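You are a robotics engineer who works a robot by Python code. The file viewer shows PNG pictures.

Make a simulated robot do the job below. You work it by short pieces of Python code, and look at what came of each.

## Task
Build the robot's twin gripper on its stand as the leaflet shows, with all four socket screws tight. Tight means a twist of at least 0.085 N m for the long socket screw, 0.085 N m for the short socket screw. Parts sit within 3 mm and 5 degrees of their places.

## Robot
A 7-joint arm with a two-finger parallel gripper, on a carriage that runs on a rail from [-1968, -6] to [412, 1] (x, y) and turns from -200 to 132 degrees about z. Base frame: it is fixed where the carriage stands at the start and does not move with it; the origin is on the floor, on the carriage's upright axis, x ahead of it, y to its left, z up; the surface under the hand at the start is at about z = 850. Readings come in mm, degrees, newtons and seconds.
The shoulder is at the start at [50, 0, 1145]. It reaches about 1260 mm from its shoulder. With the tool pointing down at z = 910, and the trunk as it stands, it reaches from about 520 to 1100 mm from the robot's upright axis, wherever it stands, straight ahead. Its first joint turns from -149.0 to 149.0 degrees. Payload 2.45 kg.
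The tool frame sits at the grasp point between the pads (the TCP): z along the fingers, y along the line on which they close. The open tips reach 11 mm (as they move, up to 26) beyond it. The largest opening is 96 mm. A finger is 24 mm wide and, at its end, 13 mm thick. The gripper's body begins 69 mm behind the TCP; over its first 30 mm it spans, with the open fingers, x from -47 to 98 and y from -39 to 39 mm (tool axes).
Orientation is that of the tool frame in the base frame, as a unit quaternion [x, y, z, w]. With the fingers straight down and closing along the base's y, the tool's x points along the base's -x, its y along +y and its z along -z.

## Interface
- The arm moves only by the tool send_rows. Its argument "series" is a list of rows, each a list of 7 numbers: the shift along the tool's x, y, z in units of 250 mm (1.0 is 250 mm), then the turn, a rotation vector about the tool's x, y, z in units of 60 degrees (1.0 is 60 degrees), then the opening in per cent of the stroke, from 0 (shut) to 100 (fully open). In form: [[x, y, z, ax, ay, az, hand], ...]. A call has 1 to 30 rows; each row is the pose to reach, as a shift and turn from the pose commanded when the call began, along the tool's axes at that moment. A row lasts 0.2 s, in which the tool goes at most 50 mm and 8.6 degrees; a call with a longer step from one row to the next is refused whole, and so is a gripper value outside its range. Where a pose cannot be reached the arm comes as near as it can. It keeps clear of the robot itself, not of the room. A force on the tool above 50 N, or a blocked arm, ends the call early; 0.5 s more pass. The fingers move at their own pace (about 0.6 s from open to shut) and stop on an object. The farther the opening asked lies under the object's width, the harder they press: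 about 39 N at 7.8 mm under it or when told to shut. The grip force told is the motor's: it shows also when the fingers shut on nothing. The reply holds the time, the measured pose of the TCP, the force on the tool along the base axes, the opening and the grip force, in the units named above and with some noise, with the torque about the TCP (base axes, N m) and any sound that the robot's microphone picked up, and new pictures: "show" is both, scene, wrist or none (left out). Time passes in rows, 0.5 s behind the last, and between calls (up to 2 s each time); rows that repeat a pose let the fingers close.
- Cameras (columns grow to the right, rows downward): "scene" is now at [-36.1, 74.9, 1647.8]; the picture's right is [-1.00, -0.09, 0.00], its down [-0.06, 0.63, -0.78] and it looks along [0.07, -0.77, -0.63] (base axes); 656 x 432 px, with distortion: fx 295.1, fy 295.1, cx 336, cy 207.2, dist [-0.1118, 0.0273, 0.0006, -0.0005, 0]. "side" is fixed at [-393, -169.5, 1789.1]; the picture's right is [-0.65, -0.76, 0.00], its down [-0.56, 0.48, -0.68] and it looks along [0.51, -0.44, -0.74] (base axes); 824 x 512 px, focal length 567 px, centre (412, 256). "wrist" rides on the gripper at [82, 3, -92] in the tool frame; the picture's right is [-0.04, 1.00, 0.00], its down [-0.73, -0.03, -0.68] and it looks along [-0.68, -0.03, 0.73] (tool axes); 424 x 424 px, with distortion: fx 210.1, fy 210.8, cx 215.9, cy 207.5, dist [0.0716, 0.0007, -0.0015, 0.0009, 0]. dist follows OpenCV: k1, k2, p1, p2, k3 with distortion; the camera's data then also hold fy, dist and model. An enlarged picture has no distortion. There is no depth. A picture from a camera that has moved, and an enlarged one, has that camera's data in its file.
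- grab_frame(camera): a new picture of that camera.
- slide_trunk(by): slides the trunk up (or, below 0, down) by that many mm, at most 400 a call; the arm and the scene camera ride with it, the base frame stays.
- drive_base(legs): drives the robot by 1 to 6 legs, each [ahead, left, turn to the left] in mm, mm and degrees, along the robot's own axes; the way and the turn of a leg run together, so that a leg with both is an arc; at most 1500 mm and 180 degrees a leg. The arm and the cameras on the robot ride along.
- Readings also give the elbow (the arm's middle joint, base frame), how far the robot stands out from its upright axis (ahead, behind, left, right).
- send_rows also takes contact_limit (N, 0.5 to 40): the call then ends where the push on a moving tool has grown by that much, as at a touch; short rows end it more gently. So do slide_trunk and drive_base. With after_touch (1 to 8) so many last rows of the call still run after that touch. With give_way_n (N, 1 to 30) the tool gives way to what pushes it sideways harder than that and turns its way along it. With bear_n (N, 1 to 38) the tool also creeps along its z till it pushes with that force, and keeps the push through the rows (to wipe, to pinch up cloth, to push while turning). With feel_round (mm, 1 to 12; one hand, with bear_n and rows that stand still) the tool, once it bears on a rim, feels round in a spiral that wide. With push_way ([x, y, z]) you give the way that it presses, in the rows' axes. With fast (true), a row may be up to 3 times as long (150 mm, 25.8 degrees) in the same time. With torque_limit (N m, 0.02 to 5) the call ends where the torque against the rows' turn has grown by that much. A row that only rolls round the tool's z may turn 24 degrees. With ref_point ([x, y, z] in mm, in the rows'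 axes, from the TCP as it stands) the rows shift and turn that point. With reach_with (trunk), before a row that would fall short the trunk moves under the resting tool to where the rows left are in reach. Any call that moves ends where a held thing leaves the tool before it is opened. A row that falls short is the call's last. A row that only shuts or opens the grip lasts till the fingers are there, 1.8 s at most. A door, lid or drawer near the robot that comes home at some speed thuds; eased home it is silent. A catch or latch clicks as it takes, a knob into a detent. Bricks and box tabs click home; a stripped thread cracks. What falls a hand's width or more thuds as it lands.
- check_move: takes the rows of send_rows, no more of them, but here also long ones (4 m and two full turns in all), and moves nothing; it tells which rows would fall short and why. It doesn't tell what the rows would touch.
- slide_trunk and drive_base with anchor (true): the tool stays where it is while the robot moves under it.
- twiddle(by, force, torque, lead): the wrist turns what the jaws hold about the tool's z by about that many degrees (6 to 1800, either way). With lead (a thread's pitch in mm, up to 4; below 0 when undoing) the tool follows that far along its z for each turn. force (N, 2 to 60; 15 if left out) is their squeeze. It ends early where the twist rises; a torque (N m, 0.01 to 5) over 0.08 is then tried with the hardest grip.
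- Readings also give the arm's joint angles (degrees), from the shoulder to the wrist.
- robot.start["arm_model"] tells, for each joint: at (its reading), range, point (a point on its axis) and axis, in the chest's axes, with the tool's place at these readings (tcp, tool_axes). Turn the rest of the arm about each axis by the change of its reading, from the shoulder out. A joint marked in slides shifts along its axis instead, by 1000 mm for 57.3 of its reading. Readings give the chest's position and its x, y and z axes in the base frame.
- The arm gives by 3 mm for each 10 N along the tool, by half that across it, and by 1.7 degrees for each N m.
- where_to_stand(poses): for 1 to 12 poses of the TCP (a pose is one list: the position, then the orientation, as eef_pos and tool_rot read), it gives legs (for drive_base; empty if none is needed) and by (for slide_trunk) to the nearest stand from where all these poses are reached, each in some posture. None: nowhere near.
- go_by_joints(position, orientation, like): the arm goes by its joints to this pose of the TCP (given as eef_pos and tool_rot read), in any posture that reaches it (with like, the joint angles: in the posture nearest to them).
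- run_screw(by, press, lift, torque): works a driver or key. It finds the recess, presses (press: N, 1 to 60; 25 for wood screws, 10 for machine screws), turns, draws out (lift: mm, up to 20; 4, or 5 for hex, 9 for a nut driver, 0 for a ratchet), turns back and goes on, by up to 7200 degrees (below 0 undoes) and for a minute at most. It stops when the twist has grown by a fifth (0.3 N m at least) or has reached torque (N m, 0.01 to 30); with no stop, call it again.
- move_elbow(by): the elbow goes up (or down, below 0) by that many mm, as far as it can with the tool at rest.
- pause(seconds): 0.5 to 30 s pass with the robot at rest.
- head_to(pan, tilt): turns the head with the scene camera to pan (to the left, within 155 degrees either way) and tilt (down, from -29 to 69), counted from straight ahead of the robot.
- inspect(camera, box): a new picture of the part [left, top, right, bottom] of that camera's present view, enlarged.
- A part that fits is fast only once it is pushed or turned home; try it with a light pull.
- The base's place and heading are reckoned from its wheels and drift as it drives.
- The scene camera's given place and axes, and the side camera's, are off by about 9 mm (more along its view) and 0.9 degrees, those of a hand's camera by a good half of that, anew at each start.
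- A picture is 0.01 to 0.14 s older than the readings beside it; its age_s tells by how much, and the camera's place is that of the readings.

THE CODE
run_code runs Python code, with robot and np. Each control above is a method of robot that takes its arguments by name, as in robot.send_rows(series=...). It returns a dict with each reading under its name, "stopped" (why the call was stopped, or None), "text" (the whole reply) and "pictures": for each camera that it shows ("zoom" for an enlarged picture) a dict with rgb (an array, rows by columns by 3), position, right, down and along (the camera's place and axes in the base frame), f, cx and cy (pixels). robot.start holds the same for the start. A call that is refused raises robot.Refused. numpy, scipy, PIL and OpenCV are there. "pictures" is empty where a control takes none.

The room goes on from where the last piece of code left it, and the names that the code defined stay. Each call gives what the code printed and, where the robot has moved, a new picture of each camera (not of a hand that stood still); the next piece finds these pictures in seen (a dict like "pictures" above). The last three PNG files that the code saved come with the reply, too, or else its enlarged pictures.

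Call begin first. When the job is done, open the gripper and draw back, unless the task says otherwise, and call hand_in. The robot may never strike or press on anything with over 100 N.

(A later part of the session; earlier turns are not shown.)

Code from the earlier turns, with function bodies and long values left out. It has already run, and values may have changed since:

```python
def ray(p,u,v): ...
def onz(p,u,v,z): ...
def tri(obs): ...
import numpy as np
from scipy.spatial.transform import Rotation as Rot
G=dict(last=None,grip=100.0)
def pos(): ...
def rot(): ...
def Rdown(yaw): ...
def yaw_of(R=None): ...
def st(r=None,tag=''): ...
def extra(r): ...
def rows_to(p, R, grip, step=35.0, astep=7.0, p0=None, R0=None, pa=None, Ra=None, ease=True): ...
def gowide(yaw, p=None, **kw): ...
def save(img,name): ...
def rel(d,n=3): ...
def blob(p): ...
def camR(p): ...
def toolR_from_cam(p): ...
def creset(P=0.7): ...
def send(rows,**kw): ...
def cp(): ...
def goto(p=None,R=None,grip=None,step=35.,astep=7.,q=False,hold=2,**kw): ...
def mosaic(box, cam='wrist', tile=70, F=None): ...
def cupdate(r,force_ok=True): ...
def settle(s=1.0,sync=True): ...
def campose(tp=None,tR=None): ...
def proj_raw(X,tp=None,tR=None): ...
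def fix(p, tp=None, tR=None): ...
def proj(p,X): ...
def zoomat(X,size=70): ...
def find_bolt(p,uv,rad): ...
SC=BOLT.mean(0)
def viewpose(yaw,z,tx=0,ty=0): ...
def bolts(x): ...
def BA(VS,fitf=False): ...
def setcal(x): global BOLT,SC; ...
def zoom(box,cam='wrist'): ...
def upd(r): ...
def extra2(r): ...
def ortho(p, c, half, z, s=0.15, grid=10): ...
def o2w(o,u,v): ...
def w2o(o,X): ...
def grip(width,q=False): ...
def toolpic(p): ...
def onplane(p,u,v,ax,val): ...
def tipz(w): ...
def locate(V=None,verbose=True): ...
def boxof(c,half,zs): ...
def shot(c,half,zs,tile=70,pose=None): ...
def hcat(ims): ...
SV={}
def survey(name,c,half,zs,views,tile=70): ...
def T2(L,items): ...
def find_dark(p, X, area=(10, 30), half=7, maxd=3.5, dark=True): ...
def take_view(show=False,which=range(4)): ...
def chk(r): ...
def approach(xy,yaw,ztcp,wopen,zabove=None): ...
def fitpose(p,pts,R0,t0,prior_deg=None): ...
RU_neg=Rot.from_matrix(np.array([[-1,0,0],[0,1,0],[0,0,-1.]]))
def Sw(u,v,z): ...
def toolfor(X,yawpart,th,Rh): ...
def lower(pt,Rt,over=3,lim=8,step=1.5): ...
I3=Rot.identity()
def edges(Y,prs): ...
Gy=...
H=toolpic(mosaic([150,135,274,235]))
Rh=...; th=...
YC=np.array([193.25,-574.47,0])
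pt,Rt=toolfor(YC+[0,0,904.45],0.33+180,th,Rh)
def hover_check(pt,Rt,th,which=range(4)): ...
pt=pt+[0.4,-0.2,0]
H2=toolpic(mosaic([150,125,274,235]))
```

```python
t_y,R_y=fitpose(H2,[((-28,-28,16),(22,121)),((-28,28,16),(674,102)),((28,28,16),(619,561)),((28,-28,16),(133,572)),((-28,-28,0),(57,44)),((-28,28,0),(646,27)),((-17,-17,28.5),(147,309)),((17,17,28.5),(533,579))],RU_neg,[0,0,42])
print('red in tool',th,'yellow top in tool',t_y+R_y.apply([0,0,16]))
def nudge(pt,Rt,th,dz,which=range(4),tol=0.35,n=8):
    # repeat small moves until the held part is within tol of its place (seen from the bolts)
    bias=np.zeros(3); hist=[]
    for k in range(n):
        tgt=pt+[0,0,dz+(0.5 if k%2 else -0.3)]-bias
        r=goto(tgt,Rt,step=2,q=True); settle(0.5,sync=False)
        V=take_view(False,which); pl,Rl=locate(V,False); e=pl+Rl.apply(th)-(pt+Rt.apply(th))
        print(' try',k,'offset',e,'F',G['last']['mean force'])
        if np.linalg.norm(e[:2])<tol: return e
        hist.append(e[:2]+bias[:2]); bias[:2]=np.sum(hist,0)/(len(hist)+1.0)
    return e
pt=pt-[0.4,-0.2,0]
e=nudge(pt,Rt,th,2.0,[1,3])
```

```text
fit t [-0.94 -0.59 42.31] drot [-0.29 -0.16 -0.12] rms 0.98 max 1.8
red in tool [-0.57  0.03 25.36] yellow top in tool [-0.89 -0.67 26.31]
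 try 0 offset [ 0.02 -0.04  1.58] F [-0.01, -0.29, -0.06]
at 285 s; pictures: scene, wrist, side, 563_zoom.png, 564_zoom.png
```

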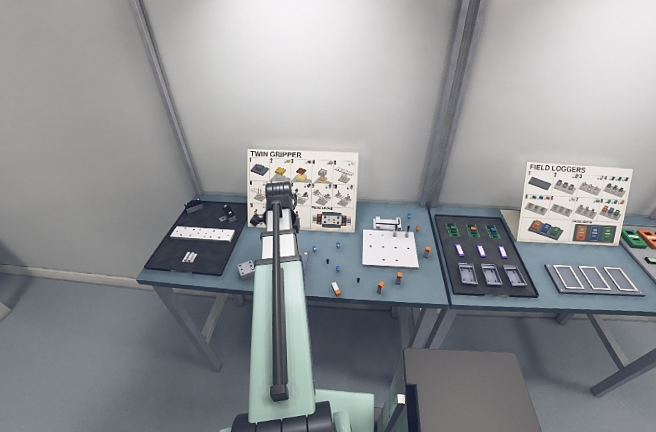

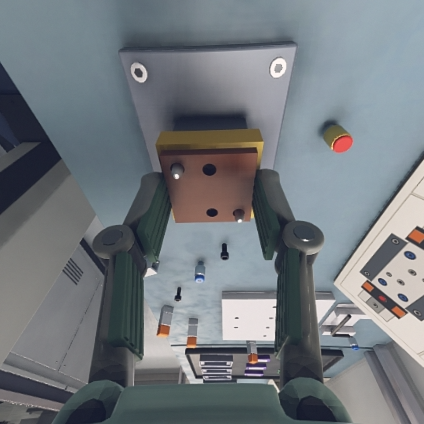

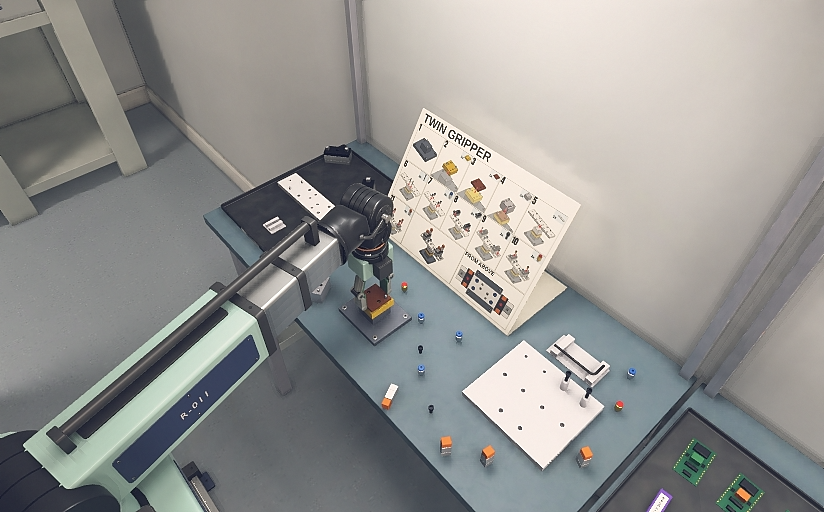

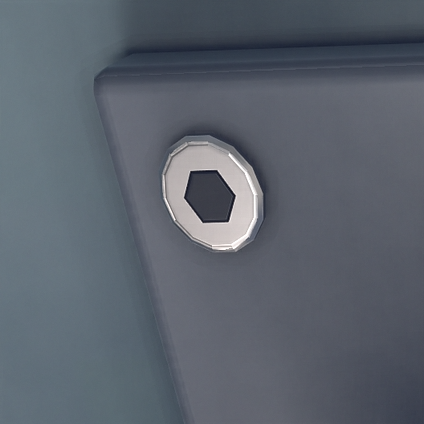

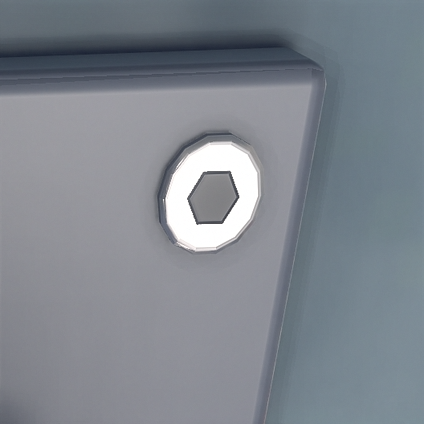

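```python
grip(62); chk(goto(cp()+[0,0,50],step=15))
gc=(Gy['c1']+Gy['c3']+Gy['p1']+Gy['p2']+Gy['s1']+Gy['h1'])/6; print(gc)
chk(goto([gc[0],gc[1],960],32.45,grip=66/.96))
r=chk(approach(gc,32.45,858+tipz(50),66))
r=grip(42)
chk(goto(cp()+[0,0,10],step=4)); chk(goto(cp()+[0,0,85])); r=settle(); print(r['mean force'])
H=toolpic(mosaic([140,130,284,275])); save(H['rgb'],'h')
```

```text
grip t 286.4 p [ 194.8 -574.2  931.1] yaw 0.23 zax [0.002, 0.002, -1.0] F [0.3, 0.7, 0.5] T [0.01, 0.03, 0.0] w 62.0 gf 0.0 stop None
 t 288.1 p [ 191.8 -574.2  979.4] yaw 0.23 zax [0.002, 0.002, -1.0] F [-0.7, 0.4, -0.2] T [0.02, -0.02, 0.0] w 62.0 gf 0.0 stop None
[ 326.9  -517.7   880.69]
 t 290.1 p [ 328.8 -519.3  959.3] yaw 32.41 zax [-0.002, -0.001, -1.0] F [-1.0, -0.3, -0.1] T [-0.02, 0.04, 0.02] w 66.2 gf 0.1 stop None
 t 294.3 p [ 326.6 -518.2  881.5] yaw 32.41 zax [0.0, 0.0, -1.0] F [-0.2, 0.1, 0.7] T [0.0, 0.01, 0.0] w 66.2 gf 0.0 stop None
grip t 296.2 p [ 326.6 -518.1  881.7] yaw 32.41 zax [0.0, 0.0, -1.0] F [0.3, -0.2, -0.9] T [0.03, -0.06, -0.01] w 50.0 gf 38.4 stop None
 t 297.7 p [ 327.2 -518.8  891.1] yaw 32.41 zax [0.0, 0.0, -1.0] F [0.8, 0.5, -2.6] T [-0.01, 0.02, -0.02] w 50.0 gf 38.4 stop None
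 t 299.3 p [ 326.7 -518.7  976.9] yaw 32.41 zax [0.0, 0.0, -1.0] F [0.3, -1.3, -2.2] T [0.01, -0.01, 0.0] w 50.0 gf 39.0 stop None
[-0.14, 0.02, -2.1]
at 300 s; pictures: scene, wrist, side, h.png
```

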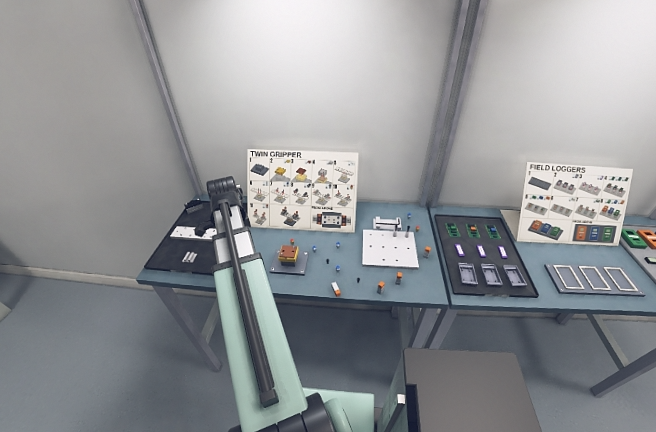

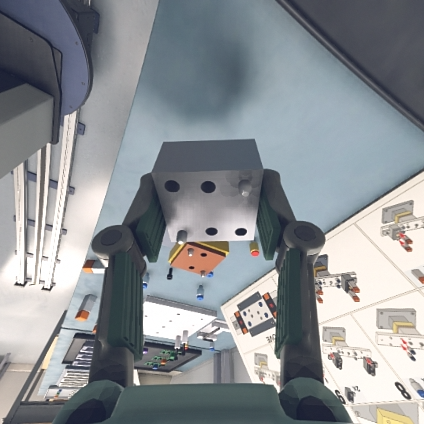

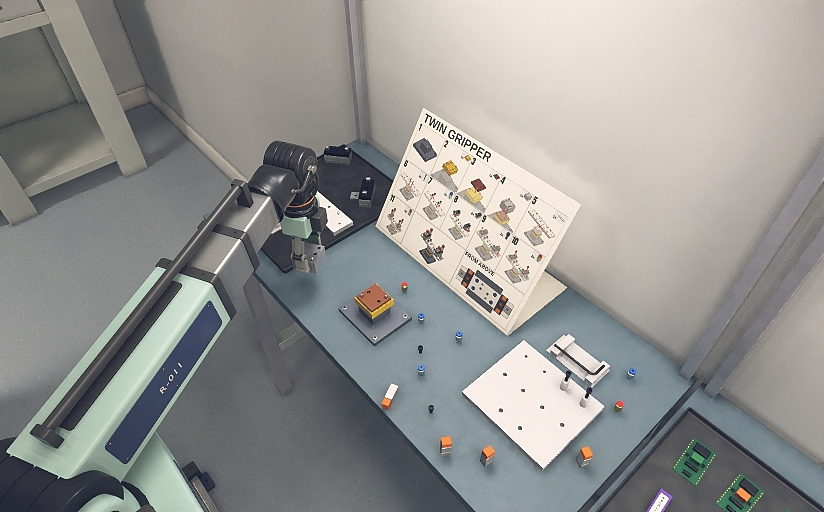

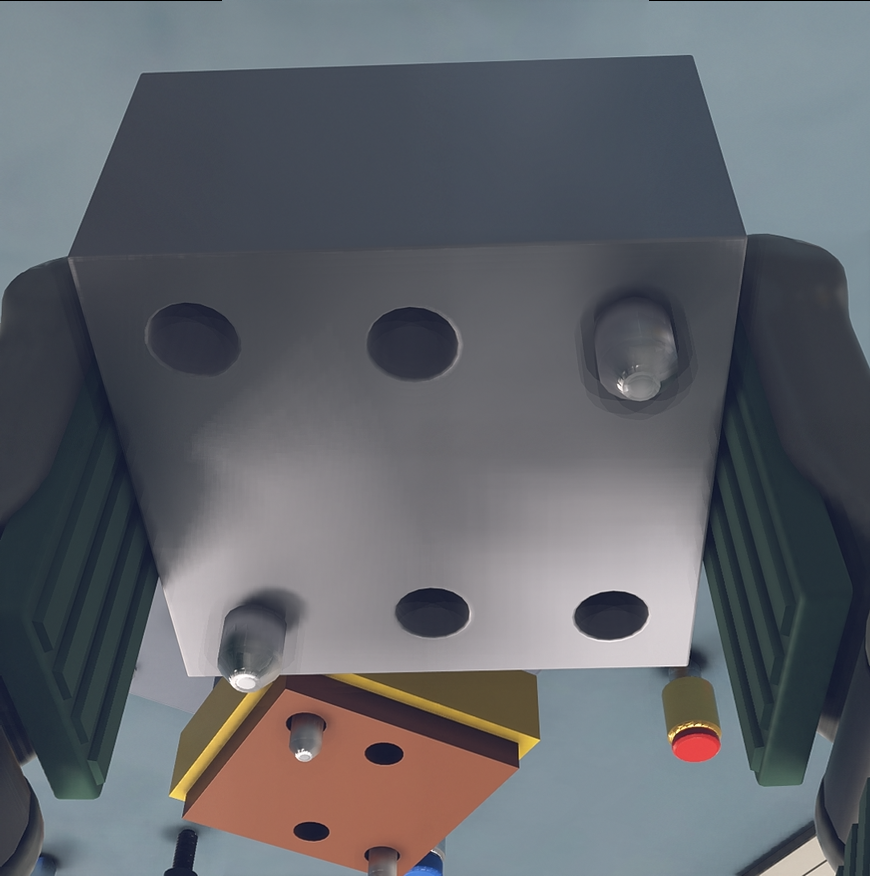

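```python
for hh in (28,29,30):
    th,Rh=fitpose(H,[((-25,-25,hh),(67,258)),((-25,25,hh),(747,236)),((25,25,hh),(688,666)),((25,-25,hh),(188,677)),((-25,-25,0),(141,73)),((-25,25,0),(693,55)),((-17,-17,hh),(193,339)),((17,17,hh),(611,615)),((-16,0,hh),(414,344)),((16,0,hh),(433,612))],RU_neg,[0,0,32])
```

```text
fit t [ 1.14  0.09 31.25] drot [-0.25  0.36 -0.32] rms 2.54 max 5.3
fit t [ 0.85  0.05 32.36] drot [-0.19  0.12 -0.31] rms 1.22 max 2.4
fit t [ 0.54  0.   33.46] drot [-0.12 -0.13 -0.3 ] rms 0.70 max 1.5
at 300 s; pictures: none, as the robot has not moved
```

```python
G['F0']=np.array([0,0,-2.1])
pt,Rt=toolfor(YC+[0,0,909.7],0.33+180,th,Rh); print(pt,yaw_of(Rt))
chk(goto([250,-560,995],15,hold=0,q=True)); chk(goto(pt+[0,0,35],Rt)); chk(goto(pt+[0,0,12],Rt,step=10)); settle()
e=hover_check(pt,Rt,th,[1,3])
assert np.linalg.norm(e[:2])<1.5
r=lower(pt,Rt,over=3,lim=7)
e=hover_check(pt,Rt,th,[1,3])
H2=toolpic(zoom([140,90,284,234])); save(H2['rgb'],'h')
```

```text
[ 192.64 -574.54  943.16] 0.03139583459401553
 t 303.4 p [ 190.3 -574.7  977.5] yaw 0.34 zax [0.002, 0.006, -1.0] F [0.5, -0.1, -1.9] T [0.03, 0.0, -0.01] w 50.0 gf 38.2 stop None
 t 304.9 p [ 192.2 -575.4  956.6] yaw 0.34 zax [0.002, 0.006, -1.0] F [-0.1, -0.3, -1.8] T [0.0, 0.01, 0.01] w 50.0 gf 38.7 stop None
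locate n 2 cost 0.3 p [ 192.32 -574.89  955.72] p-cmd [-0.27 -0.25  0.39] p-meas [ 0.12  0.51 -0.88] dR [ 0.03  0.06 -0.06]
part offset [-0.37 -0.2  12.56] [0.25 0.08 0.25]
   >> stopped in row 13: the force on the tool changed by as much as was asked; the commanded pose now lies on the row's line, as far along as the tool got
STOP t 309.0 p [ 192.1 -575.9  945.1] yaw -0.11 zax [0.0, -0.0, -1.0] F [0.2, -0.8, 0.2] T [0.03, 0.06, 0.01] w 50.0 gf 38.0 stop stopped in row 13: the force on the tool changed by as much as was asked; the commanded pose now lies on the row's line, as far along as the tool got
  dz [ 0.46 -0.46  1.54] F [-0.39, -0.09, 0.02] T [0.04, 0.05, 0.01] w 50.0
locate n 2 cost 1.9 p [ 192.95 -575.09  944.47] p-cmd [ 0.85  0.81 -0.63] p-meas [-0.15 -0.09 -0.23] dR [ 0.08 -0.01  0.06]
part offset [ 0.24 -0.58  1.31] [-0.05  0.12 -0.09]
at 310 s; pictures: scene, wrist, side, h.png
```

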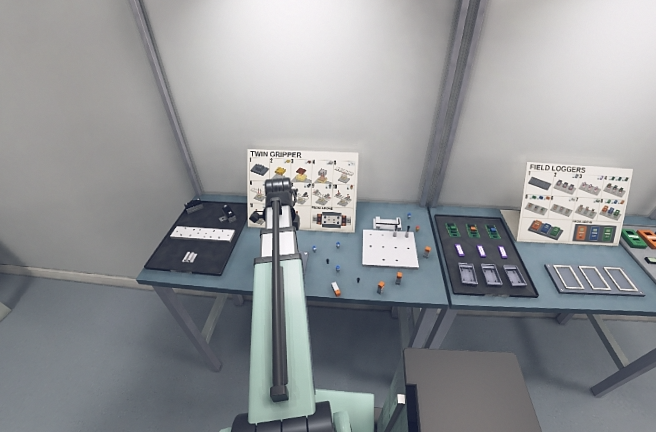

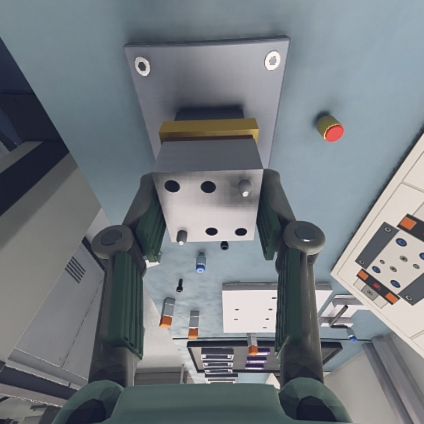

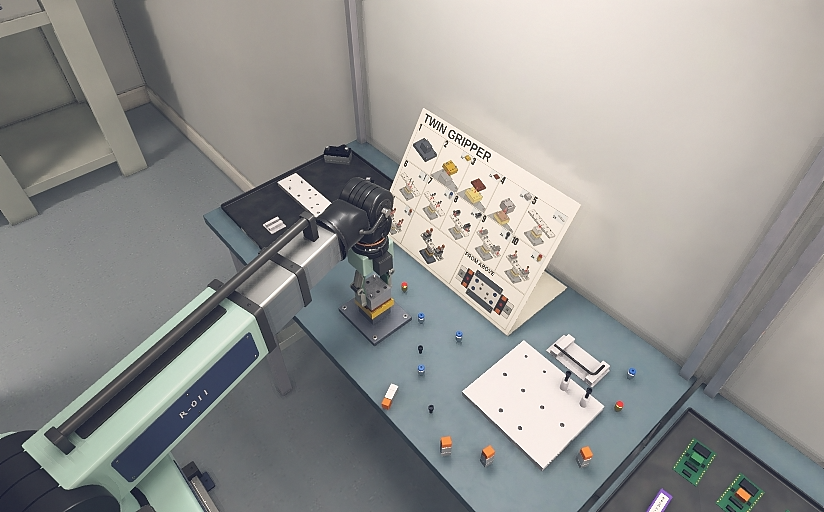

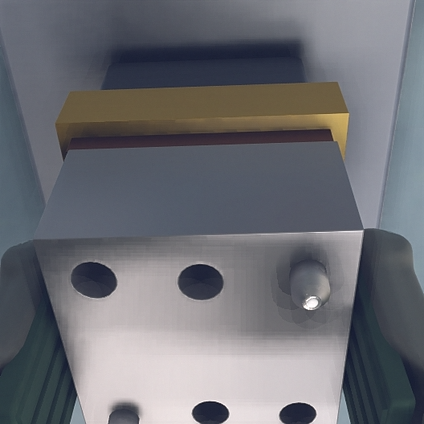

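```python
e=nudge(pt,Rt,th,1.6,[1,3],tol=0.4)
grip(66); G['F0']=np.zeros(3); chk(goto(cp()+[0,0,55],step=15))
goto([250,-580,1020],90,grip=100,q=True); settle(); pose=locate()
A=shot(SC,30,(905,948),pose=pose); save(A['rgb'],'s0')
L=survey('bar',[552,-672],(112,34),(852,872),[([490,-660,985],90),([610,-660,985],90)],tile=106)
save(L[0]['rgb'],'s1'); save(L[1]['rgb'],'s2'); print([p['rgb'].shape for p in L])
```

```text
try 0 offset [0.22 0.12 1.25] F [0.23, -1.25, -0.04]
grip t 312.3 p [ 193.9 -573.7  943.7] yaw 0.00 zax [0.0, 0.0, -1.0] F [-0.3, -0.6, 0.4] T [-0.01, 0.0, 0.0] w 65.8 gf 0.1 stop None
 t 314.0 p [ 193.3 -571.5  998.2] yaw 0.00 zax [0.0, 0.0, -1.0] F [0.4, -0.2, -0.8] T [-0.02, -0.06, 0.02] w 65.8 gf 0.0 stop None
locate n 3 cost 0.2 p [ 249.11 -580.12 1020.32] p-cmd [-0.62 -0.12  0.24] p-meas [ 0.31 -0.12 -0.18] dR [-0.01  0.04 -0.05]
[(431, 1076, 3), (432, 1085, 3)]
at 325 s; pictures: scene, wrist, side, s0.png, s1.png, s2.png
```

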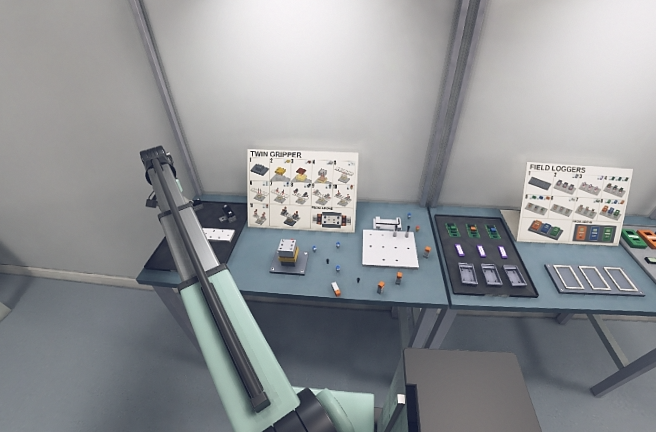

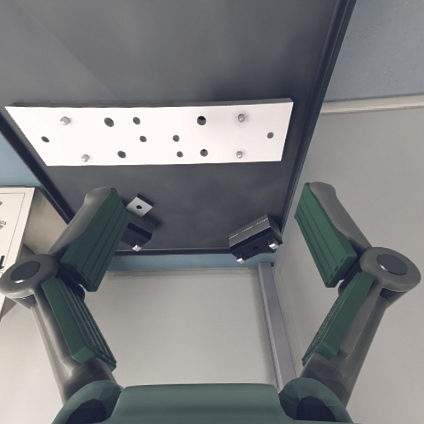

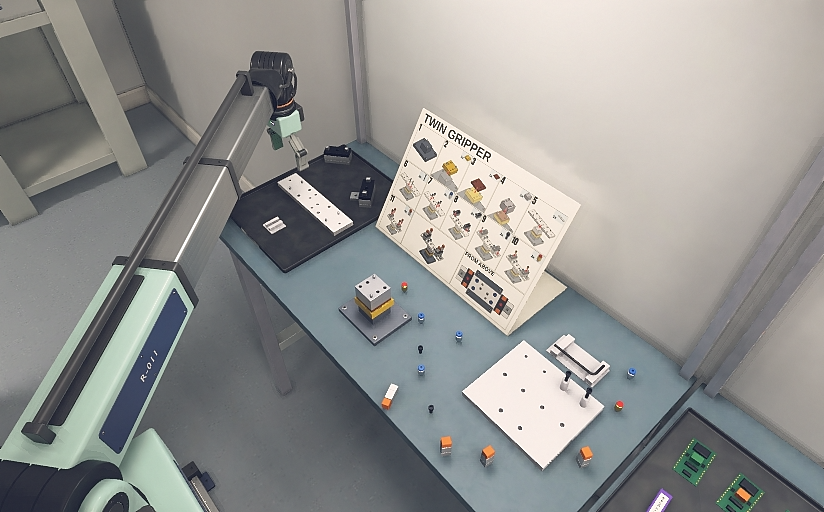

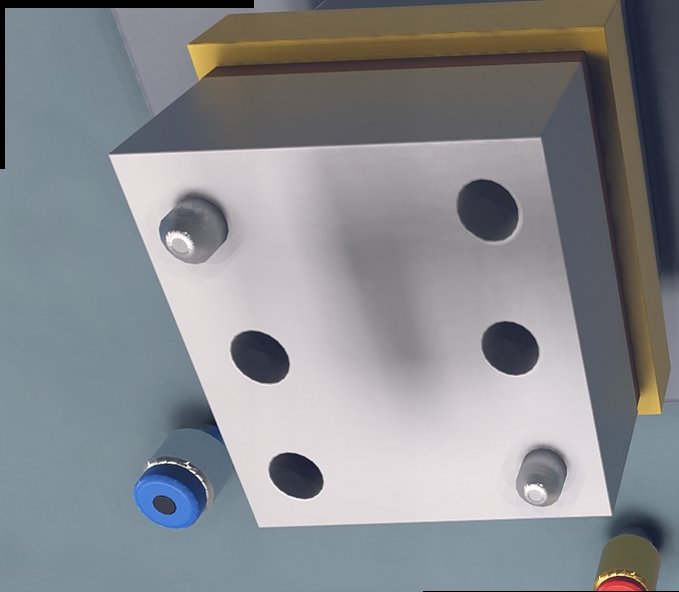

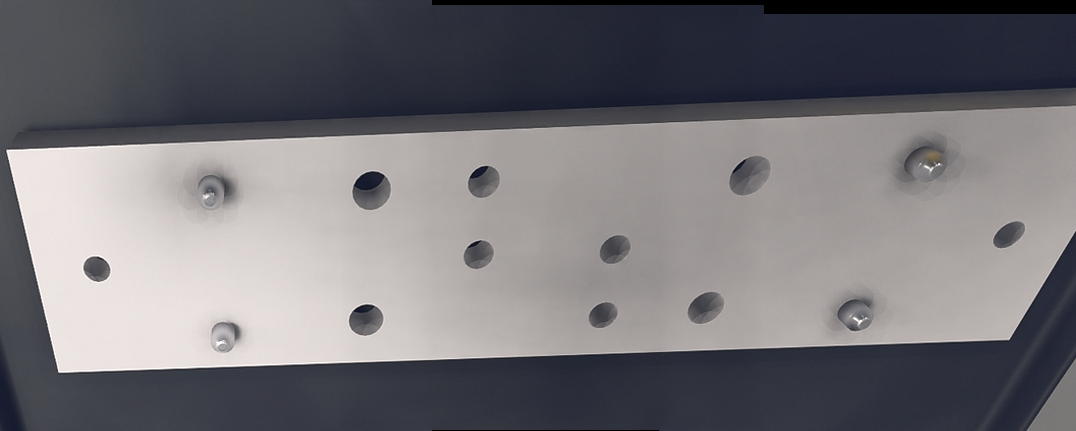

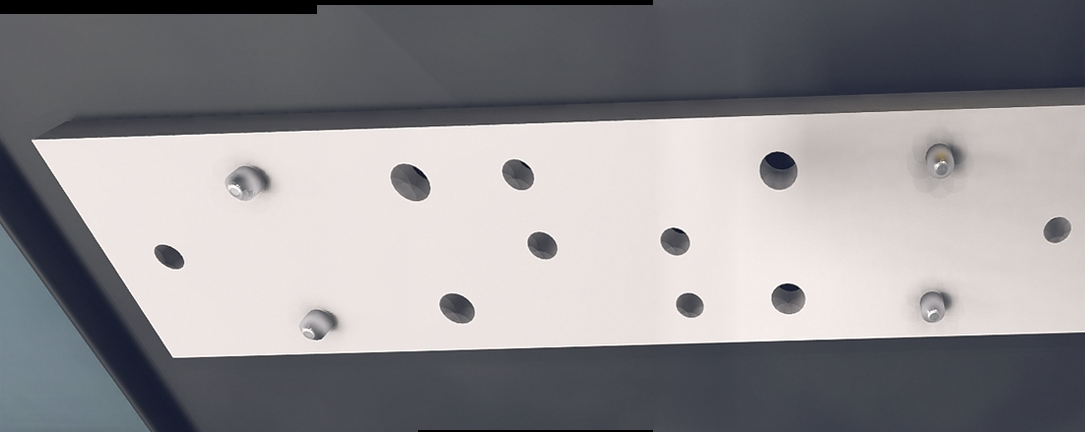

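```python
tg,Rg=fitpose(A,[((-25,25,30),(109,155)),((25,25,30),(542,138)),((25,-25,30),(611,516)),((-25,-25,30),(259,527)),((-25,25,0),(208,77)),((25,25,0),(583,62)),((17,17,30),(488,210)),((-17,-17,30),(296,475)),((-16,0,30),(260,357)),((16,0,30),(510,348)),((-17,17,37),(179,243)),((17,-17,37),(536,495))],I3,Sw(0,0,910))
B=T2(SV['bar'],[('c1',(6,150),(31,140)),('c4',(59,373),(173,358)),('b1',(20,131),(72,120)),('e1',(97,269),(169,257)),('e2',(1009,234),(1057,230)),('f1',(372,190),(410,182)),('f2',(749,176),(779,171)),('f3',(366,320),(457,308)),('f4',(705,307),(788,299)),('h1',(483,182),(517,174)),('h2',(603,315),(690,305)),('s1',(479,254),(542,245)),('s2',(615,249),(675,242)),('p1',(209,198),(233,189)),('p2',(929,167),(941,168)),('p3',(223,345),(309,333)),('p4',(861,320),(932,313))])
bc=np.mean([B[k] for k in('e1','e2','f1','f2','f3','f4','h1','h2','s1','s2')],0); print(bc)
edges(B,[('e1','e2'),('f1','f2'),('f3','f4'),('p1','p2'),('p3','p4'),('c1','c4')])
ba=np.degrees(np.arctan2(*(B['e2']-B['e1'])[[1,0]]))
for k,v in B.items(): print(k,Rot.from_euler('z',-ba,degrees=True).apply(v-bc))
```

```text
fit t [ 193.88 -574.87  910.4 ] drot [-0.23 -0.6   0.24] rms 0.98 max 2.1
c1 [ 436.83 -645.68  865.1 ] err 0.35
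c4 [ 437.37 -701.49  865.46] err 0.29
b1 [ 437.   -645.96  851.63] err 0.36
e1 [ 452.13 -673.38  865.43] err 0.35
e2 [ 665.26 -671.83  866.15] err 0.49
f1 [ 517.   -656.81  865.69] err 0.39
f2 [ 600.77 -656.72  865.28] err 0.40
f3 [ 517.09 -688.9   865.5 ] err 0.29
f4 [ 600.75 -688.37  865.59] err 0.49
h1 [ 541.68 -655.82  865.56] err 0.29
h2 [ 575.99 -689.53  865.6 ] err 0.35
s1 [ 542.99 -672.59  865.74] err 0.37
s2 [ 574.84 -672.57  865.74] err 0.49
p1 [ 480.82 -654.79  872.3 ] err 0.34
p2 [ 636.71 -654.83  869.78] err 0.81
p3 [ 481.39 -690.98  872.2 ] err 0.39
p4 [ 636.3  -689.74  871.77] err 0.47
[ 558.85 -672.65  865.63]
e1 e2 213.14 0.42
f1 f2 83.77 0.06
f3 f4 83.66 0.36
p1 p2 155.91 -0.02
p3 p4 154.91 0.46
c1 c4 55.82 -89.44
c1 [-121.82   27.87   -0.52]
c4 [-121.68  -27.96   -0.17]
b1 [-121.65   27.58  -13.99]
e1 [-106.72    0.05   -0.2 ]
e2 [106.42   0.05   0.52]
f1 [-41.74  16.15   0.07]
f2 [42.04 15.63 -0.35]
f3 [-41.88 -15.94  -0.12]
f4 [ 41.78 -16.02  -0.04]
h1 [-17.05  16.96  -0.06]
h2 [ 17.01 -17.01  -0.03]
s1 [-15.86   0.18   0.11]
s2 [15.99 -0.03  0.11]
p1 [-77.89  18.43   6.67]
p2 [77.99 17.25  4.15]
p3 [-77.59 -17.76   6.57]
p4 [ 77.32 -17.66   6.15]
at 325 s; pictures: none, as the robot has not moved
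```

```python
chk(goto([bc[0],bc[1],960],0.25,grip=70/.96))
r=chk(approach(bc,0.25,853.2+2.5+tipz(56),70))
r=grip(47)
chk(goto(cp()+[0,0,10],step=4)); chk(goto(cp()+[0,0,110],step=25)); r=settle(); print(r['mean force'])
H=toolpic(mosaic([110,20,320,270],tile=106)); save(H['rgb'],'h')
```

```text
t 328.3 p [ 559.9 -672.6  960. ] yaw 0.46 zax [0.0, 0.0, -1.0] F [0.4, 0.5, 0.0] T [0.04, -0.02, 0.03] w 70.0 gf 0.0 stop None
 t 332.8 p [ 559.5 -670.2  878.3] yaw 0.00 zax [0.002, -0.002, -1.0] F [-0.3, 0.0, 0.7] T [-0.05, -0.01, 0.01] w 70.0 gf 0.0 stop None
grip t 334.3 p [ 559.4 -670.1  878.7] yaw 0.00 zax [0.002, -0.002, -1.0] F [0.5, 1.8, -0.5] T [-0.03, 0.12, -0.02] w 56.1 gf 34.5 stop None
 t 335.8 p [ 559.2 -673.   888.9] yaw 0.11 zax [0.002, -0.002, -1.0] F [0.0, -0.1, -2.7] T [0.02, 0.0, 0.0] w 56.1 gf 34.8 stop None
 t 337.8 p [ 558.4 -673.3  999.7] yaw 0.00 zax [0.002, -0.002, -1.0] F [-0.2, -0.4, -2.2] T [-0.02, 0.0, -0.02] w 56.1 gf 34.5 stop None
[0.08, 0.27, -2.37]
at 339 s; pictures: scene, wrist, side, h.png
```

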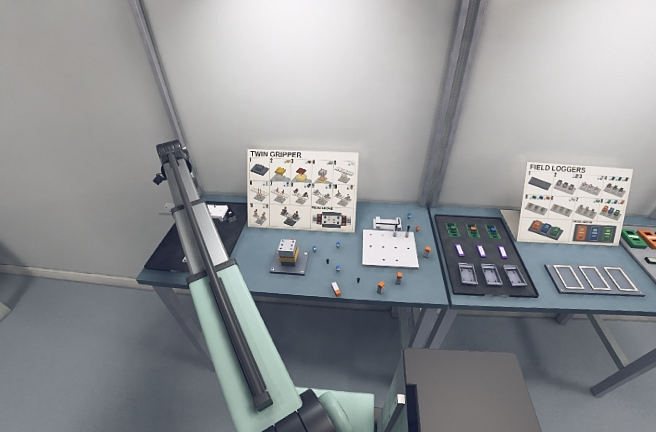

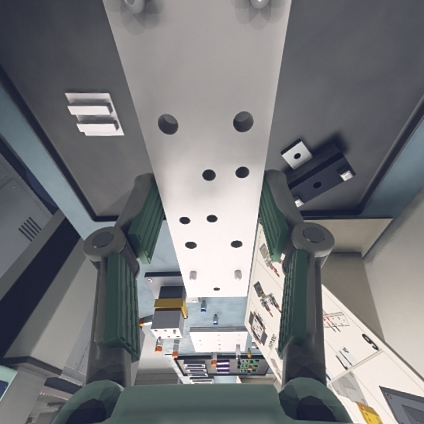

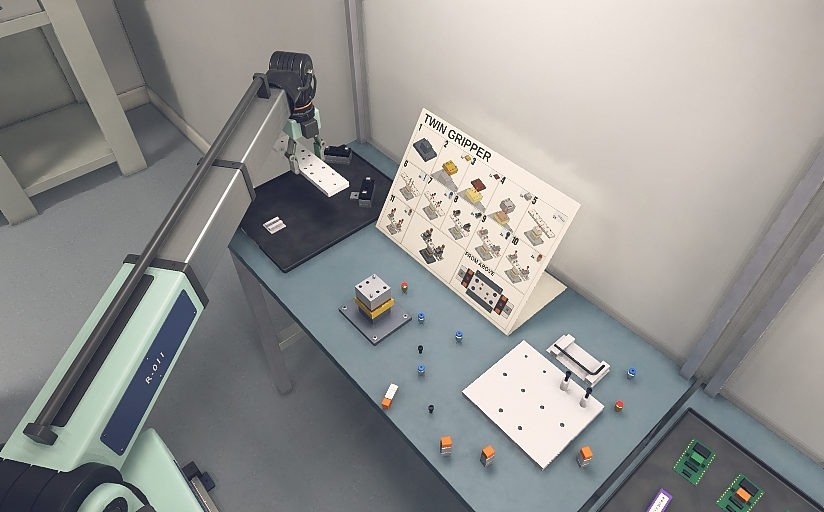

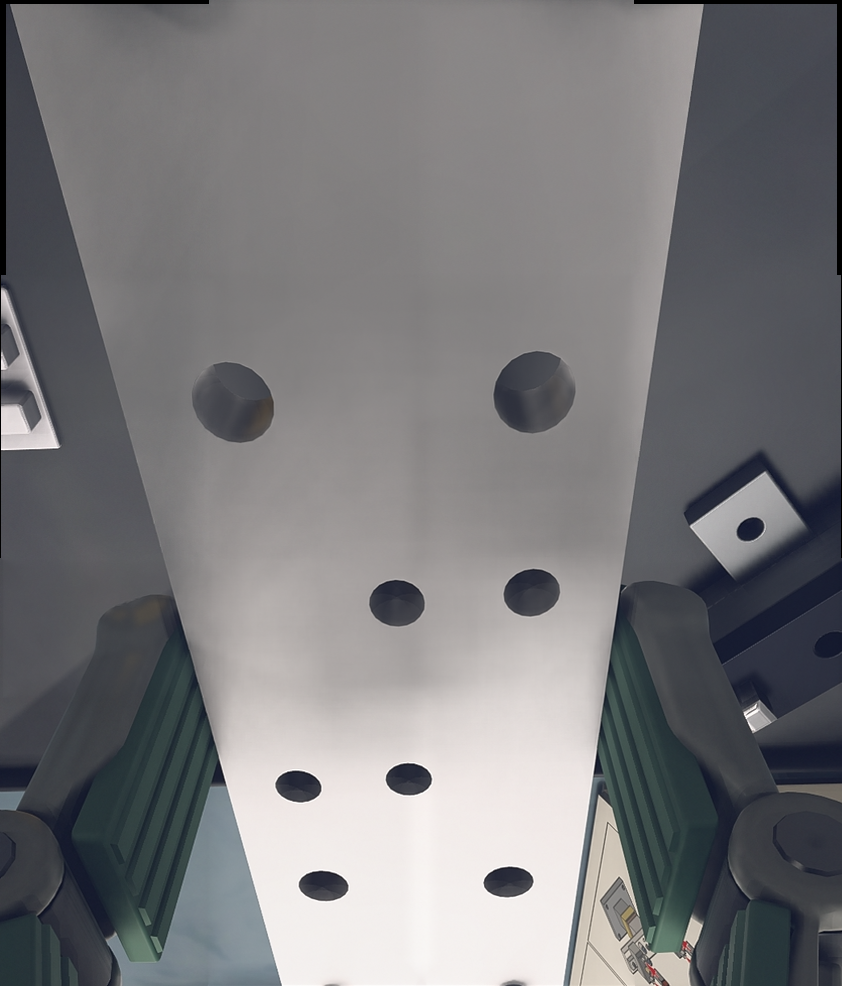

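```python
th,Rh=fitpose(H,[((-42,-16,12),(233,402)),((-42,16,12),(535,392)),((-16,0,12),(397,603)),((-17,17,12),(532,592)),((16,0,12),(409,779)),((17,-17,12),(298,786)),((42,-16,12),(323,885)),((42,16,12),(508,882))],RU_neg,[0,0,26])
G['F0']=np.array([0,0,-2.4])
GC=np.array([193.65,-574.6,0])
pt,Rt=toolfor(GC+[0,0,940.5],0.3+180,th,Rh); print(pt,yaw_of(Rt))
chk(goto([480,-590,1015],0.2,step=25,q=True)); chk(goto(pt+[0,0,48],Rt,step=25)); chk(goto(pt+[0,0,20],Rt,step=8)); settle()
chk(goto(pt+[0,0,10],Rt,step=3,contact_limit=4)); settle()
H2=toolpic(mosaic([130,90,290,240],tile=85)); save(H2['rgb'],'h')
p=zoom([330,240,430,340],'side'); save(p['rgb'],'s0')
```

```text
fit t [ 0.28  0.03 26.04] drot [-0.16 -0.06 -0.16] rms 0.22 max 0.4
[ 193.35 -574.65  966.53] 0.14214126013840292
 t 344.0 p [ 193.9 -575.2 1014.5] yaw 0.11 zax [0.002, -0.002, -1.0] F [0.8, 0.2, -1.9] T [0.0, -0.03, 0.02] w 56.1 gf 34.2 stop None
 t 345.6 p [ 194.3 -575.8  985.6] yaw 0.00 zax [0.002, -0.002, -1.0] F [0.1, -0.1, -1.4] T [0.02, 0.02, 0.0] w 56.1 gf 34.6 stop None
 t 348.4 p [ 193.2 -576.9  975. ] yaw 0.46 zax [-0.0, 0.006, -1.0] F [0.1, 0.1, -1.8] T [0.01, -0.02, 0.0] w 56.1 gf 35.0 stop None
at 349 s; pictures: scene, wrist, side, h.png, s0.png
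```

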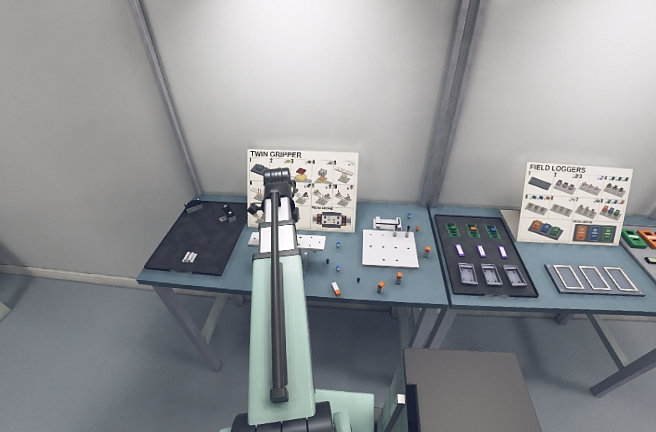

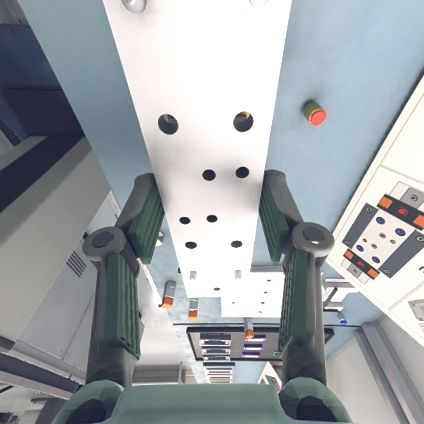

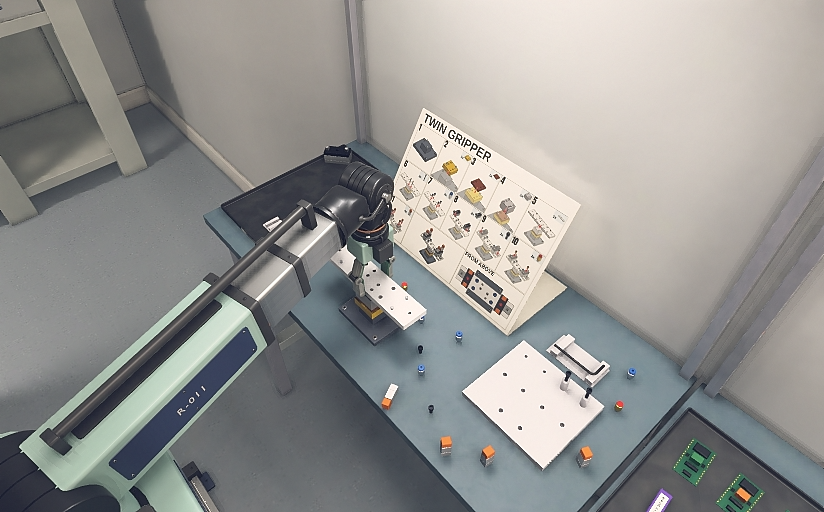

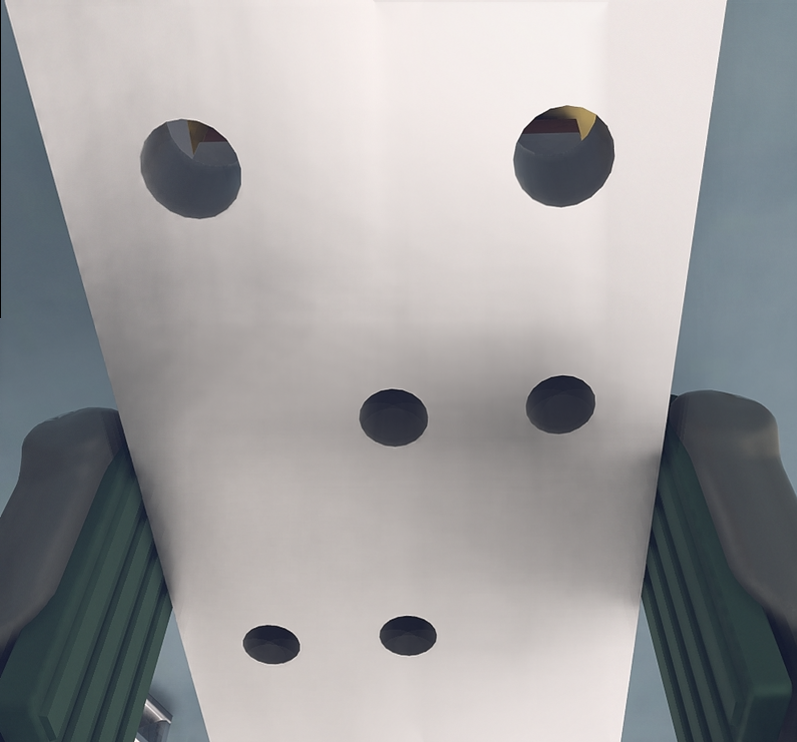

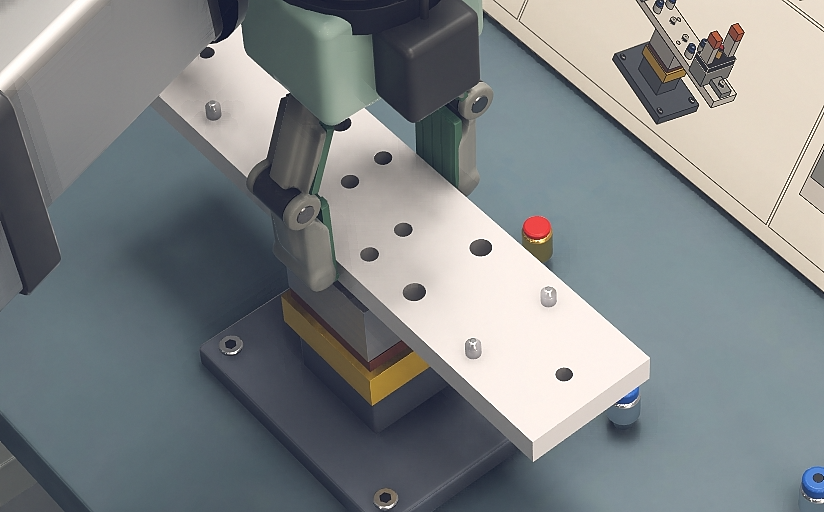

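```python
zt=pos()[2]*0.5+cp()[2]*0.5-910.4
a=onplane(H2,198,141,2,zt); b=onplane(H2,581,132,2,zt); print(a,b,(a+b)/2-[25,0,0],'bar centre',th)
r=lower(pt,Rt,over=3,lim=7)
H2=toolpic(mosaic([130,90,290,240],tile=85)); save(H2['rgb'],'h')
p=zoom([330,240,430,340],'side'); save(p['rgb'],'s0')
```

```text
[ 25.83 -26.49  65.28] [25.43 23.96 65.28] [ 0.63 -1.26 65.28] bar centre [ 0.28  0.03 26.04]
   >> stopped in row 11: the force on the tool changed by as much as was asked; the commanded pose now lies on the row's line, as far along as the tool got
STOP t 352.1 p [ 193.7 -573.7  967.1] yaw 0.34 zax [0.002, 0.002, -1.0] F [-0.2, -0.3, -2.2] T [0.0, 0.03, 0.0] w 56.1 gf 34.9 stop stopped in row 11: the force on the tool changed by as much as was asked; the commanded pose now lies on the row's line, as far along as the tool got
  dz [0.35 0.85 0.77] F [0.59, 0.22, -2.34] T [-0.01, 0.01, 0.02] w 56.1
at 353 s; pictures: scene, wrist, side, h.png, s0.png
```

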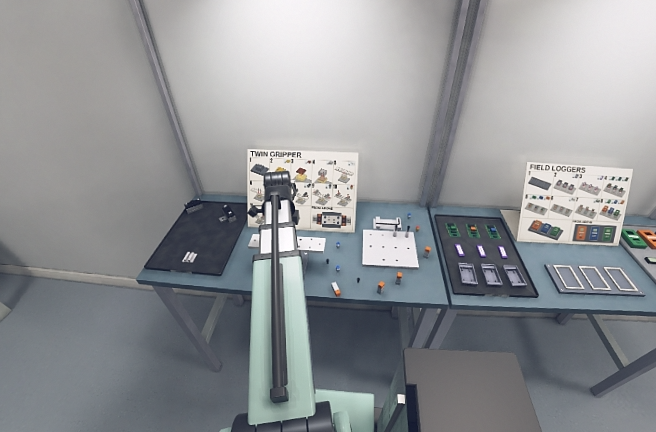

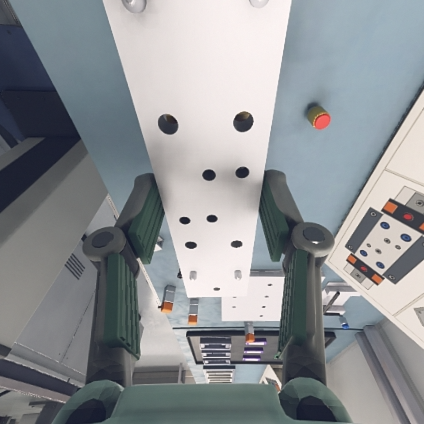

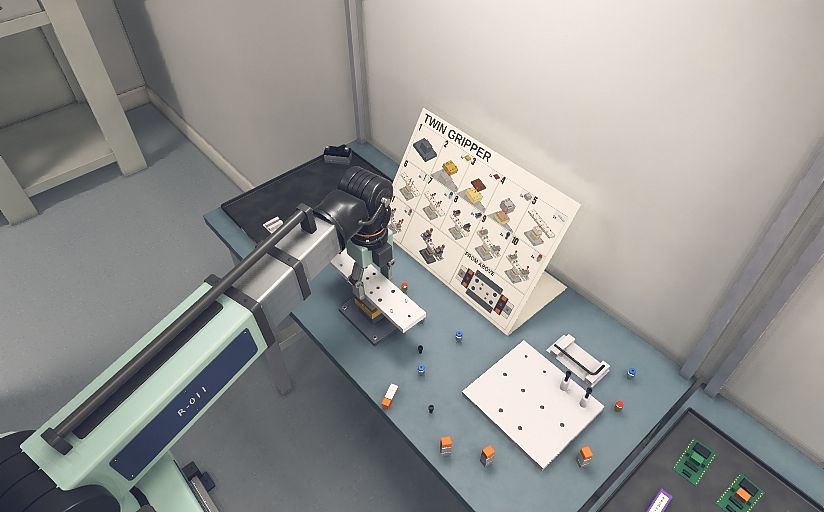

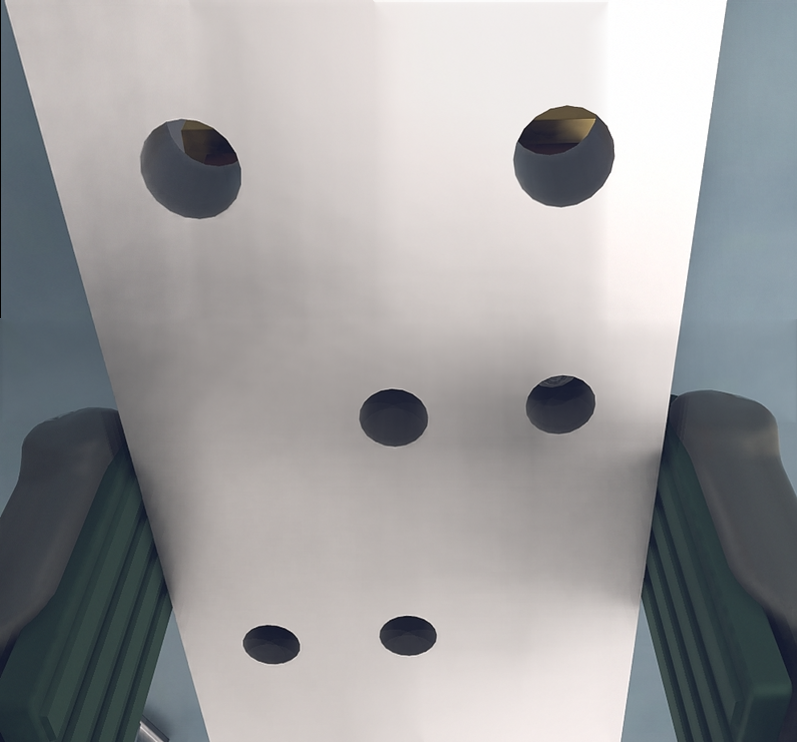

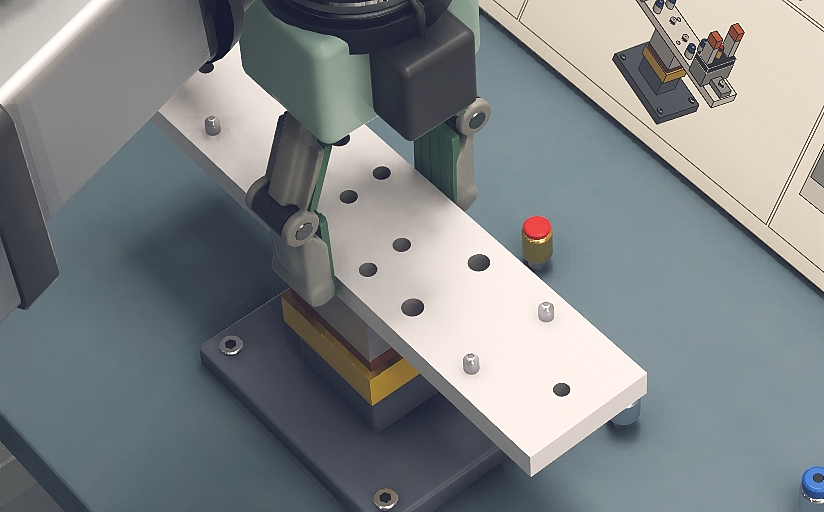

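```python
print(onplane(H2,557,379,2,19.5))
r=lower(pt,Rt,over=2,lim=10)
grip(72); G['F0']=np.zeros(3); chk(goto(cp()+[0,0,60],step=15))
chk(goto([194,-560,1030],90,grip=100,q=True)); settle(); pose=locate()
A=shot(SC,(125,32),(940,960),pose=pose,tile=106); save(A['rgb'],'s0'); print(A['rgb'].shape)
```

```text
[16.84 17.09 19.5 ]
  dz [0.45 0.45 0.47] F [0.08, 1.76, 2.5] T [0.02, 0.02, 0.04] w 56.1
grip t 356.7 p [ 193.4 -575.9  967.7] yaw -0.11 zax [-0.002, 0.002, -1.0] F [-0.4, -0.1, -1.2] T [0.03, -0.04, 0.01] w 71.6 gf 0.1 stop None
 t 358.5 p [ 191.9 -574.6 1025.2] yaw -0.11 zax [-0.002, 0.002, -1.0] F [0.1, -0.6, 0.8] T [0.01, -0.01, -0.02] w 71.6 gf 0.0 stop None
locate n 2 cost 2.4 p [ 193.79 -560.3  1029.23] p-cmd [-0.16 -0.5  -0.67] p-meas [ 0.09 -0.6  -0.27] dR [-0.03 -0.01  0.  ]
(427, 1481, 3)
at 363 s; pictures: scene, wrist, side, s0.png
```

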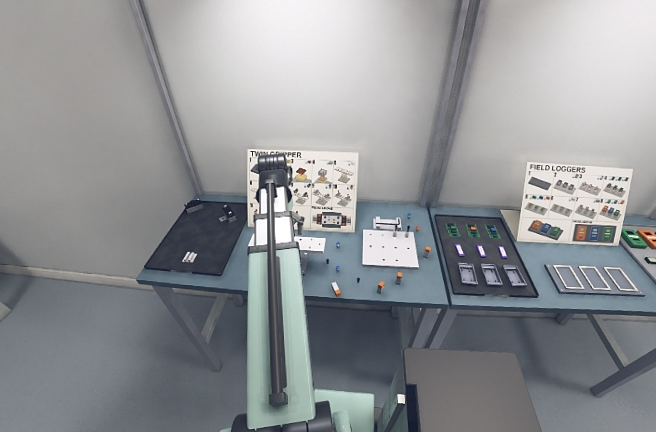

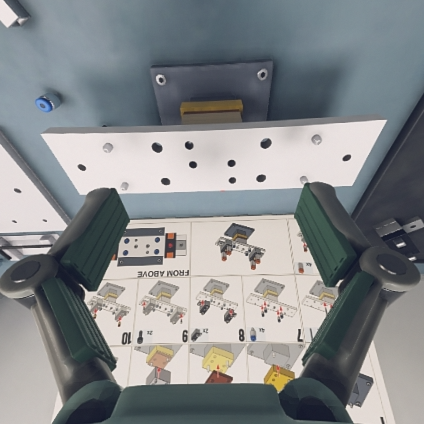

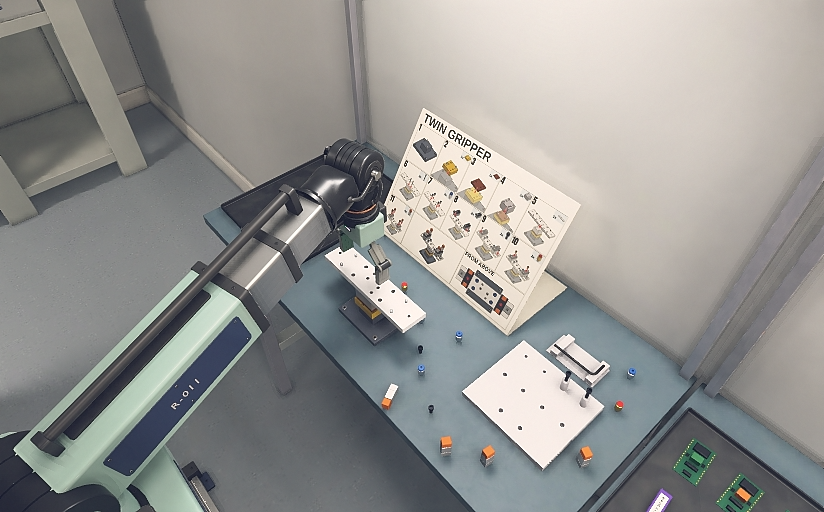

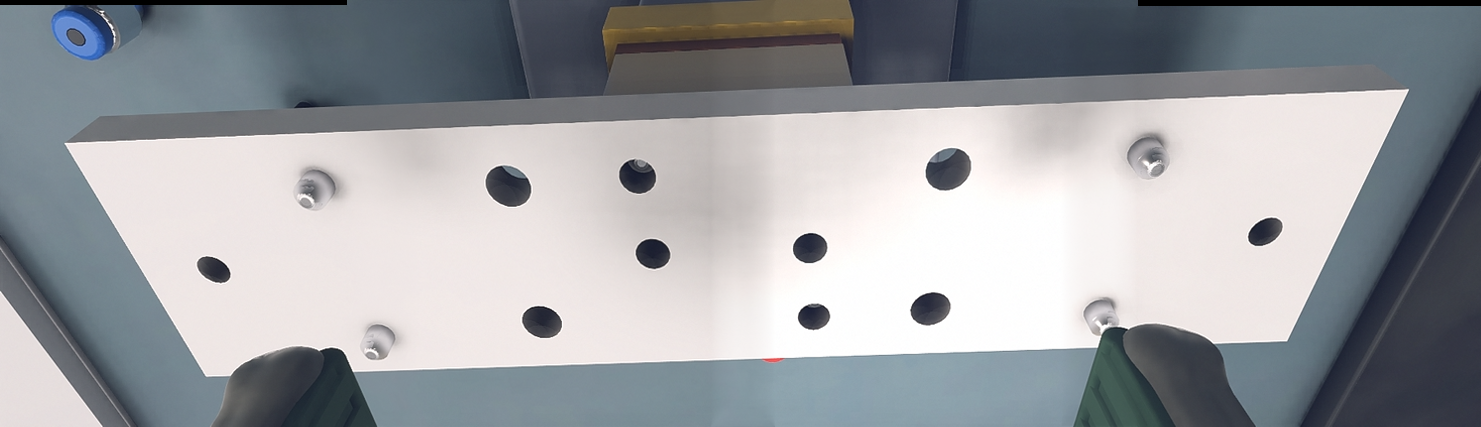

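```python
tb,Rb=fitpose(A,[((-42,16,12),(509,186)),((42,16,12),(948,169)),((-42,-16,12),(542,322)),((42,-16,12),(930,308)),((-16,0,12),(653,254)),((16,0,12),(810,248)),((-17,17,12),(638,176)),((17,-17,12),(814,316))],I3,Sw(0,0,940.5))
for n,uv in dict(e1=(214,269),e2=(1265,232),c1=(65,143),c2=(1409,89),c3=(1287,341),c4=(206,377)).items():
    print(n,Rb.inv().apply(onz(A,*uv,tb[2]+12)-tb))
for n,uv in dict(p1=(306,199),p2=(1156,168),p3=(371,353)).items():
    print(n,Rb.inv().apply(onz(A,*uv,tb[2]+19)-tb))
chk(goto([0,-600,1040],90,q=True))
L=survey('ls',[-192,-735],(50,22),(860,915),[([-250,-725,1010],90),([-130,-715,1010],90)])
save(L[0]['rgb'],'s1'); save(L[1]['rgb'],'s2'); print([p['rgb'].shape for p in L])
```

```text
fit t [ 193.24 -575.6   940.93] drot [-0.15  0.33 -0.04] rms 0.18 max 0.4
e1 [-107.13   -0.14   11.39]
e2 [107.18   0.08  12.61]
c1 [-122.13   27.69   11.38]
c2 [122.08  28.22  12.77]
c3 [122.31 -27.89  12.62]
c4 [-122.26  -28.51   11.23]
p1 [-78.01  18.32  18.6 ]
p2 [77.87 18.37 19.49]
p3 [-78.1  -17.83  18.51]
[(465, 798, 3), (428, 773, 3)]
at 372 s; pictures: scene, wrist, side, s1.png, s2.png
```

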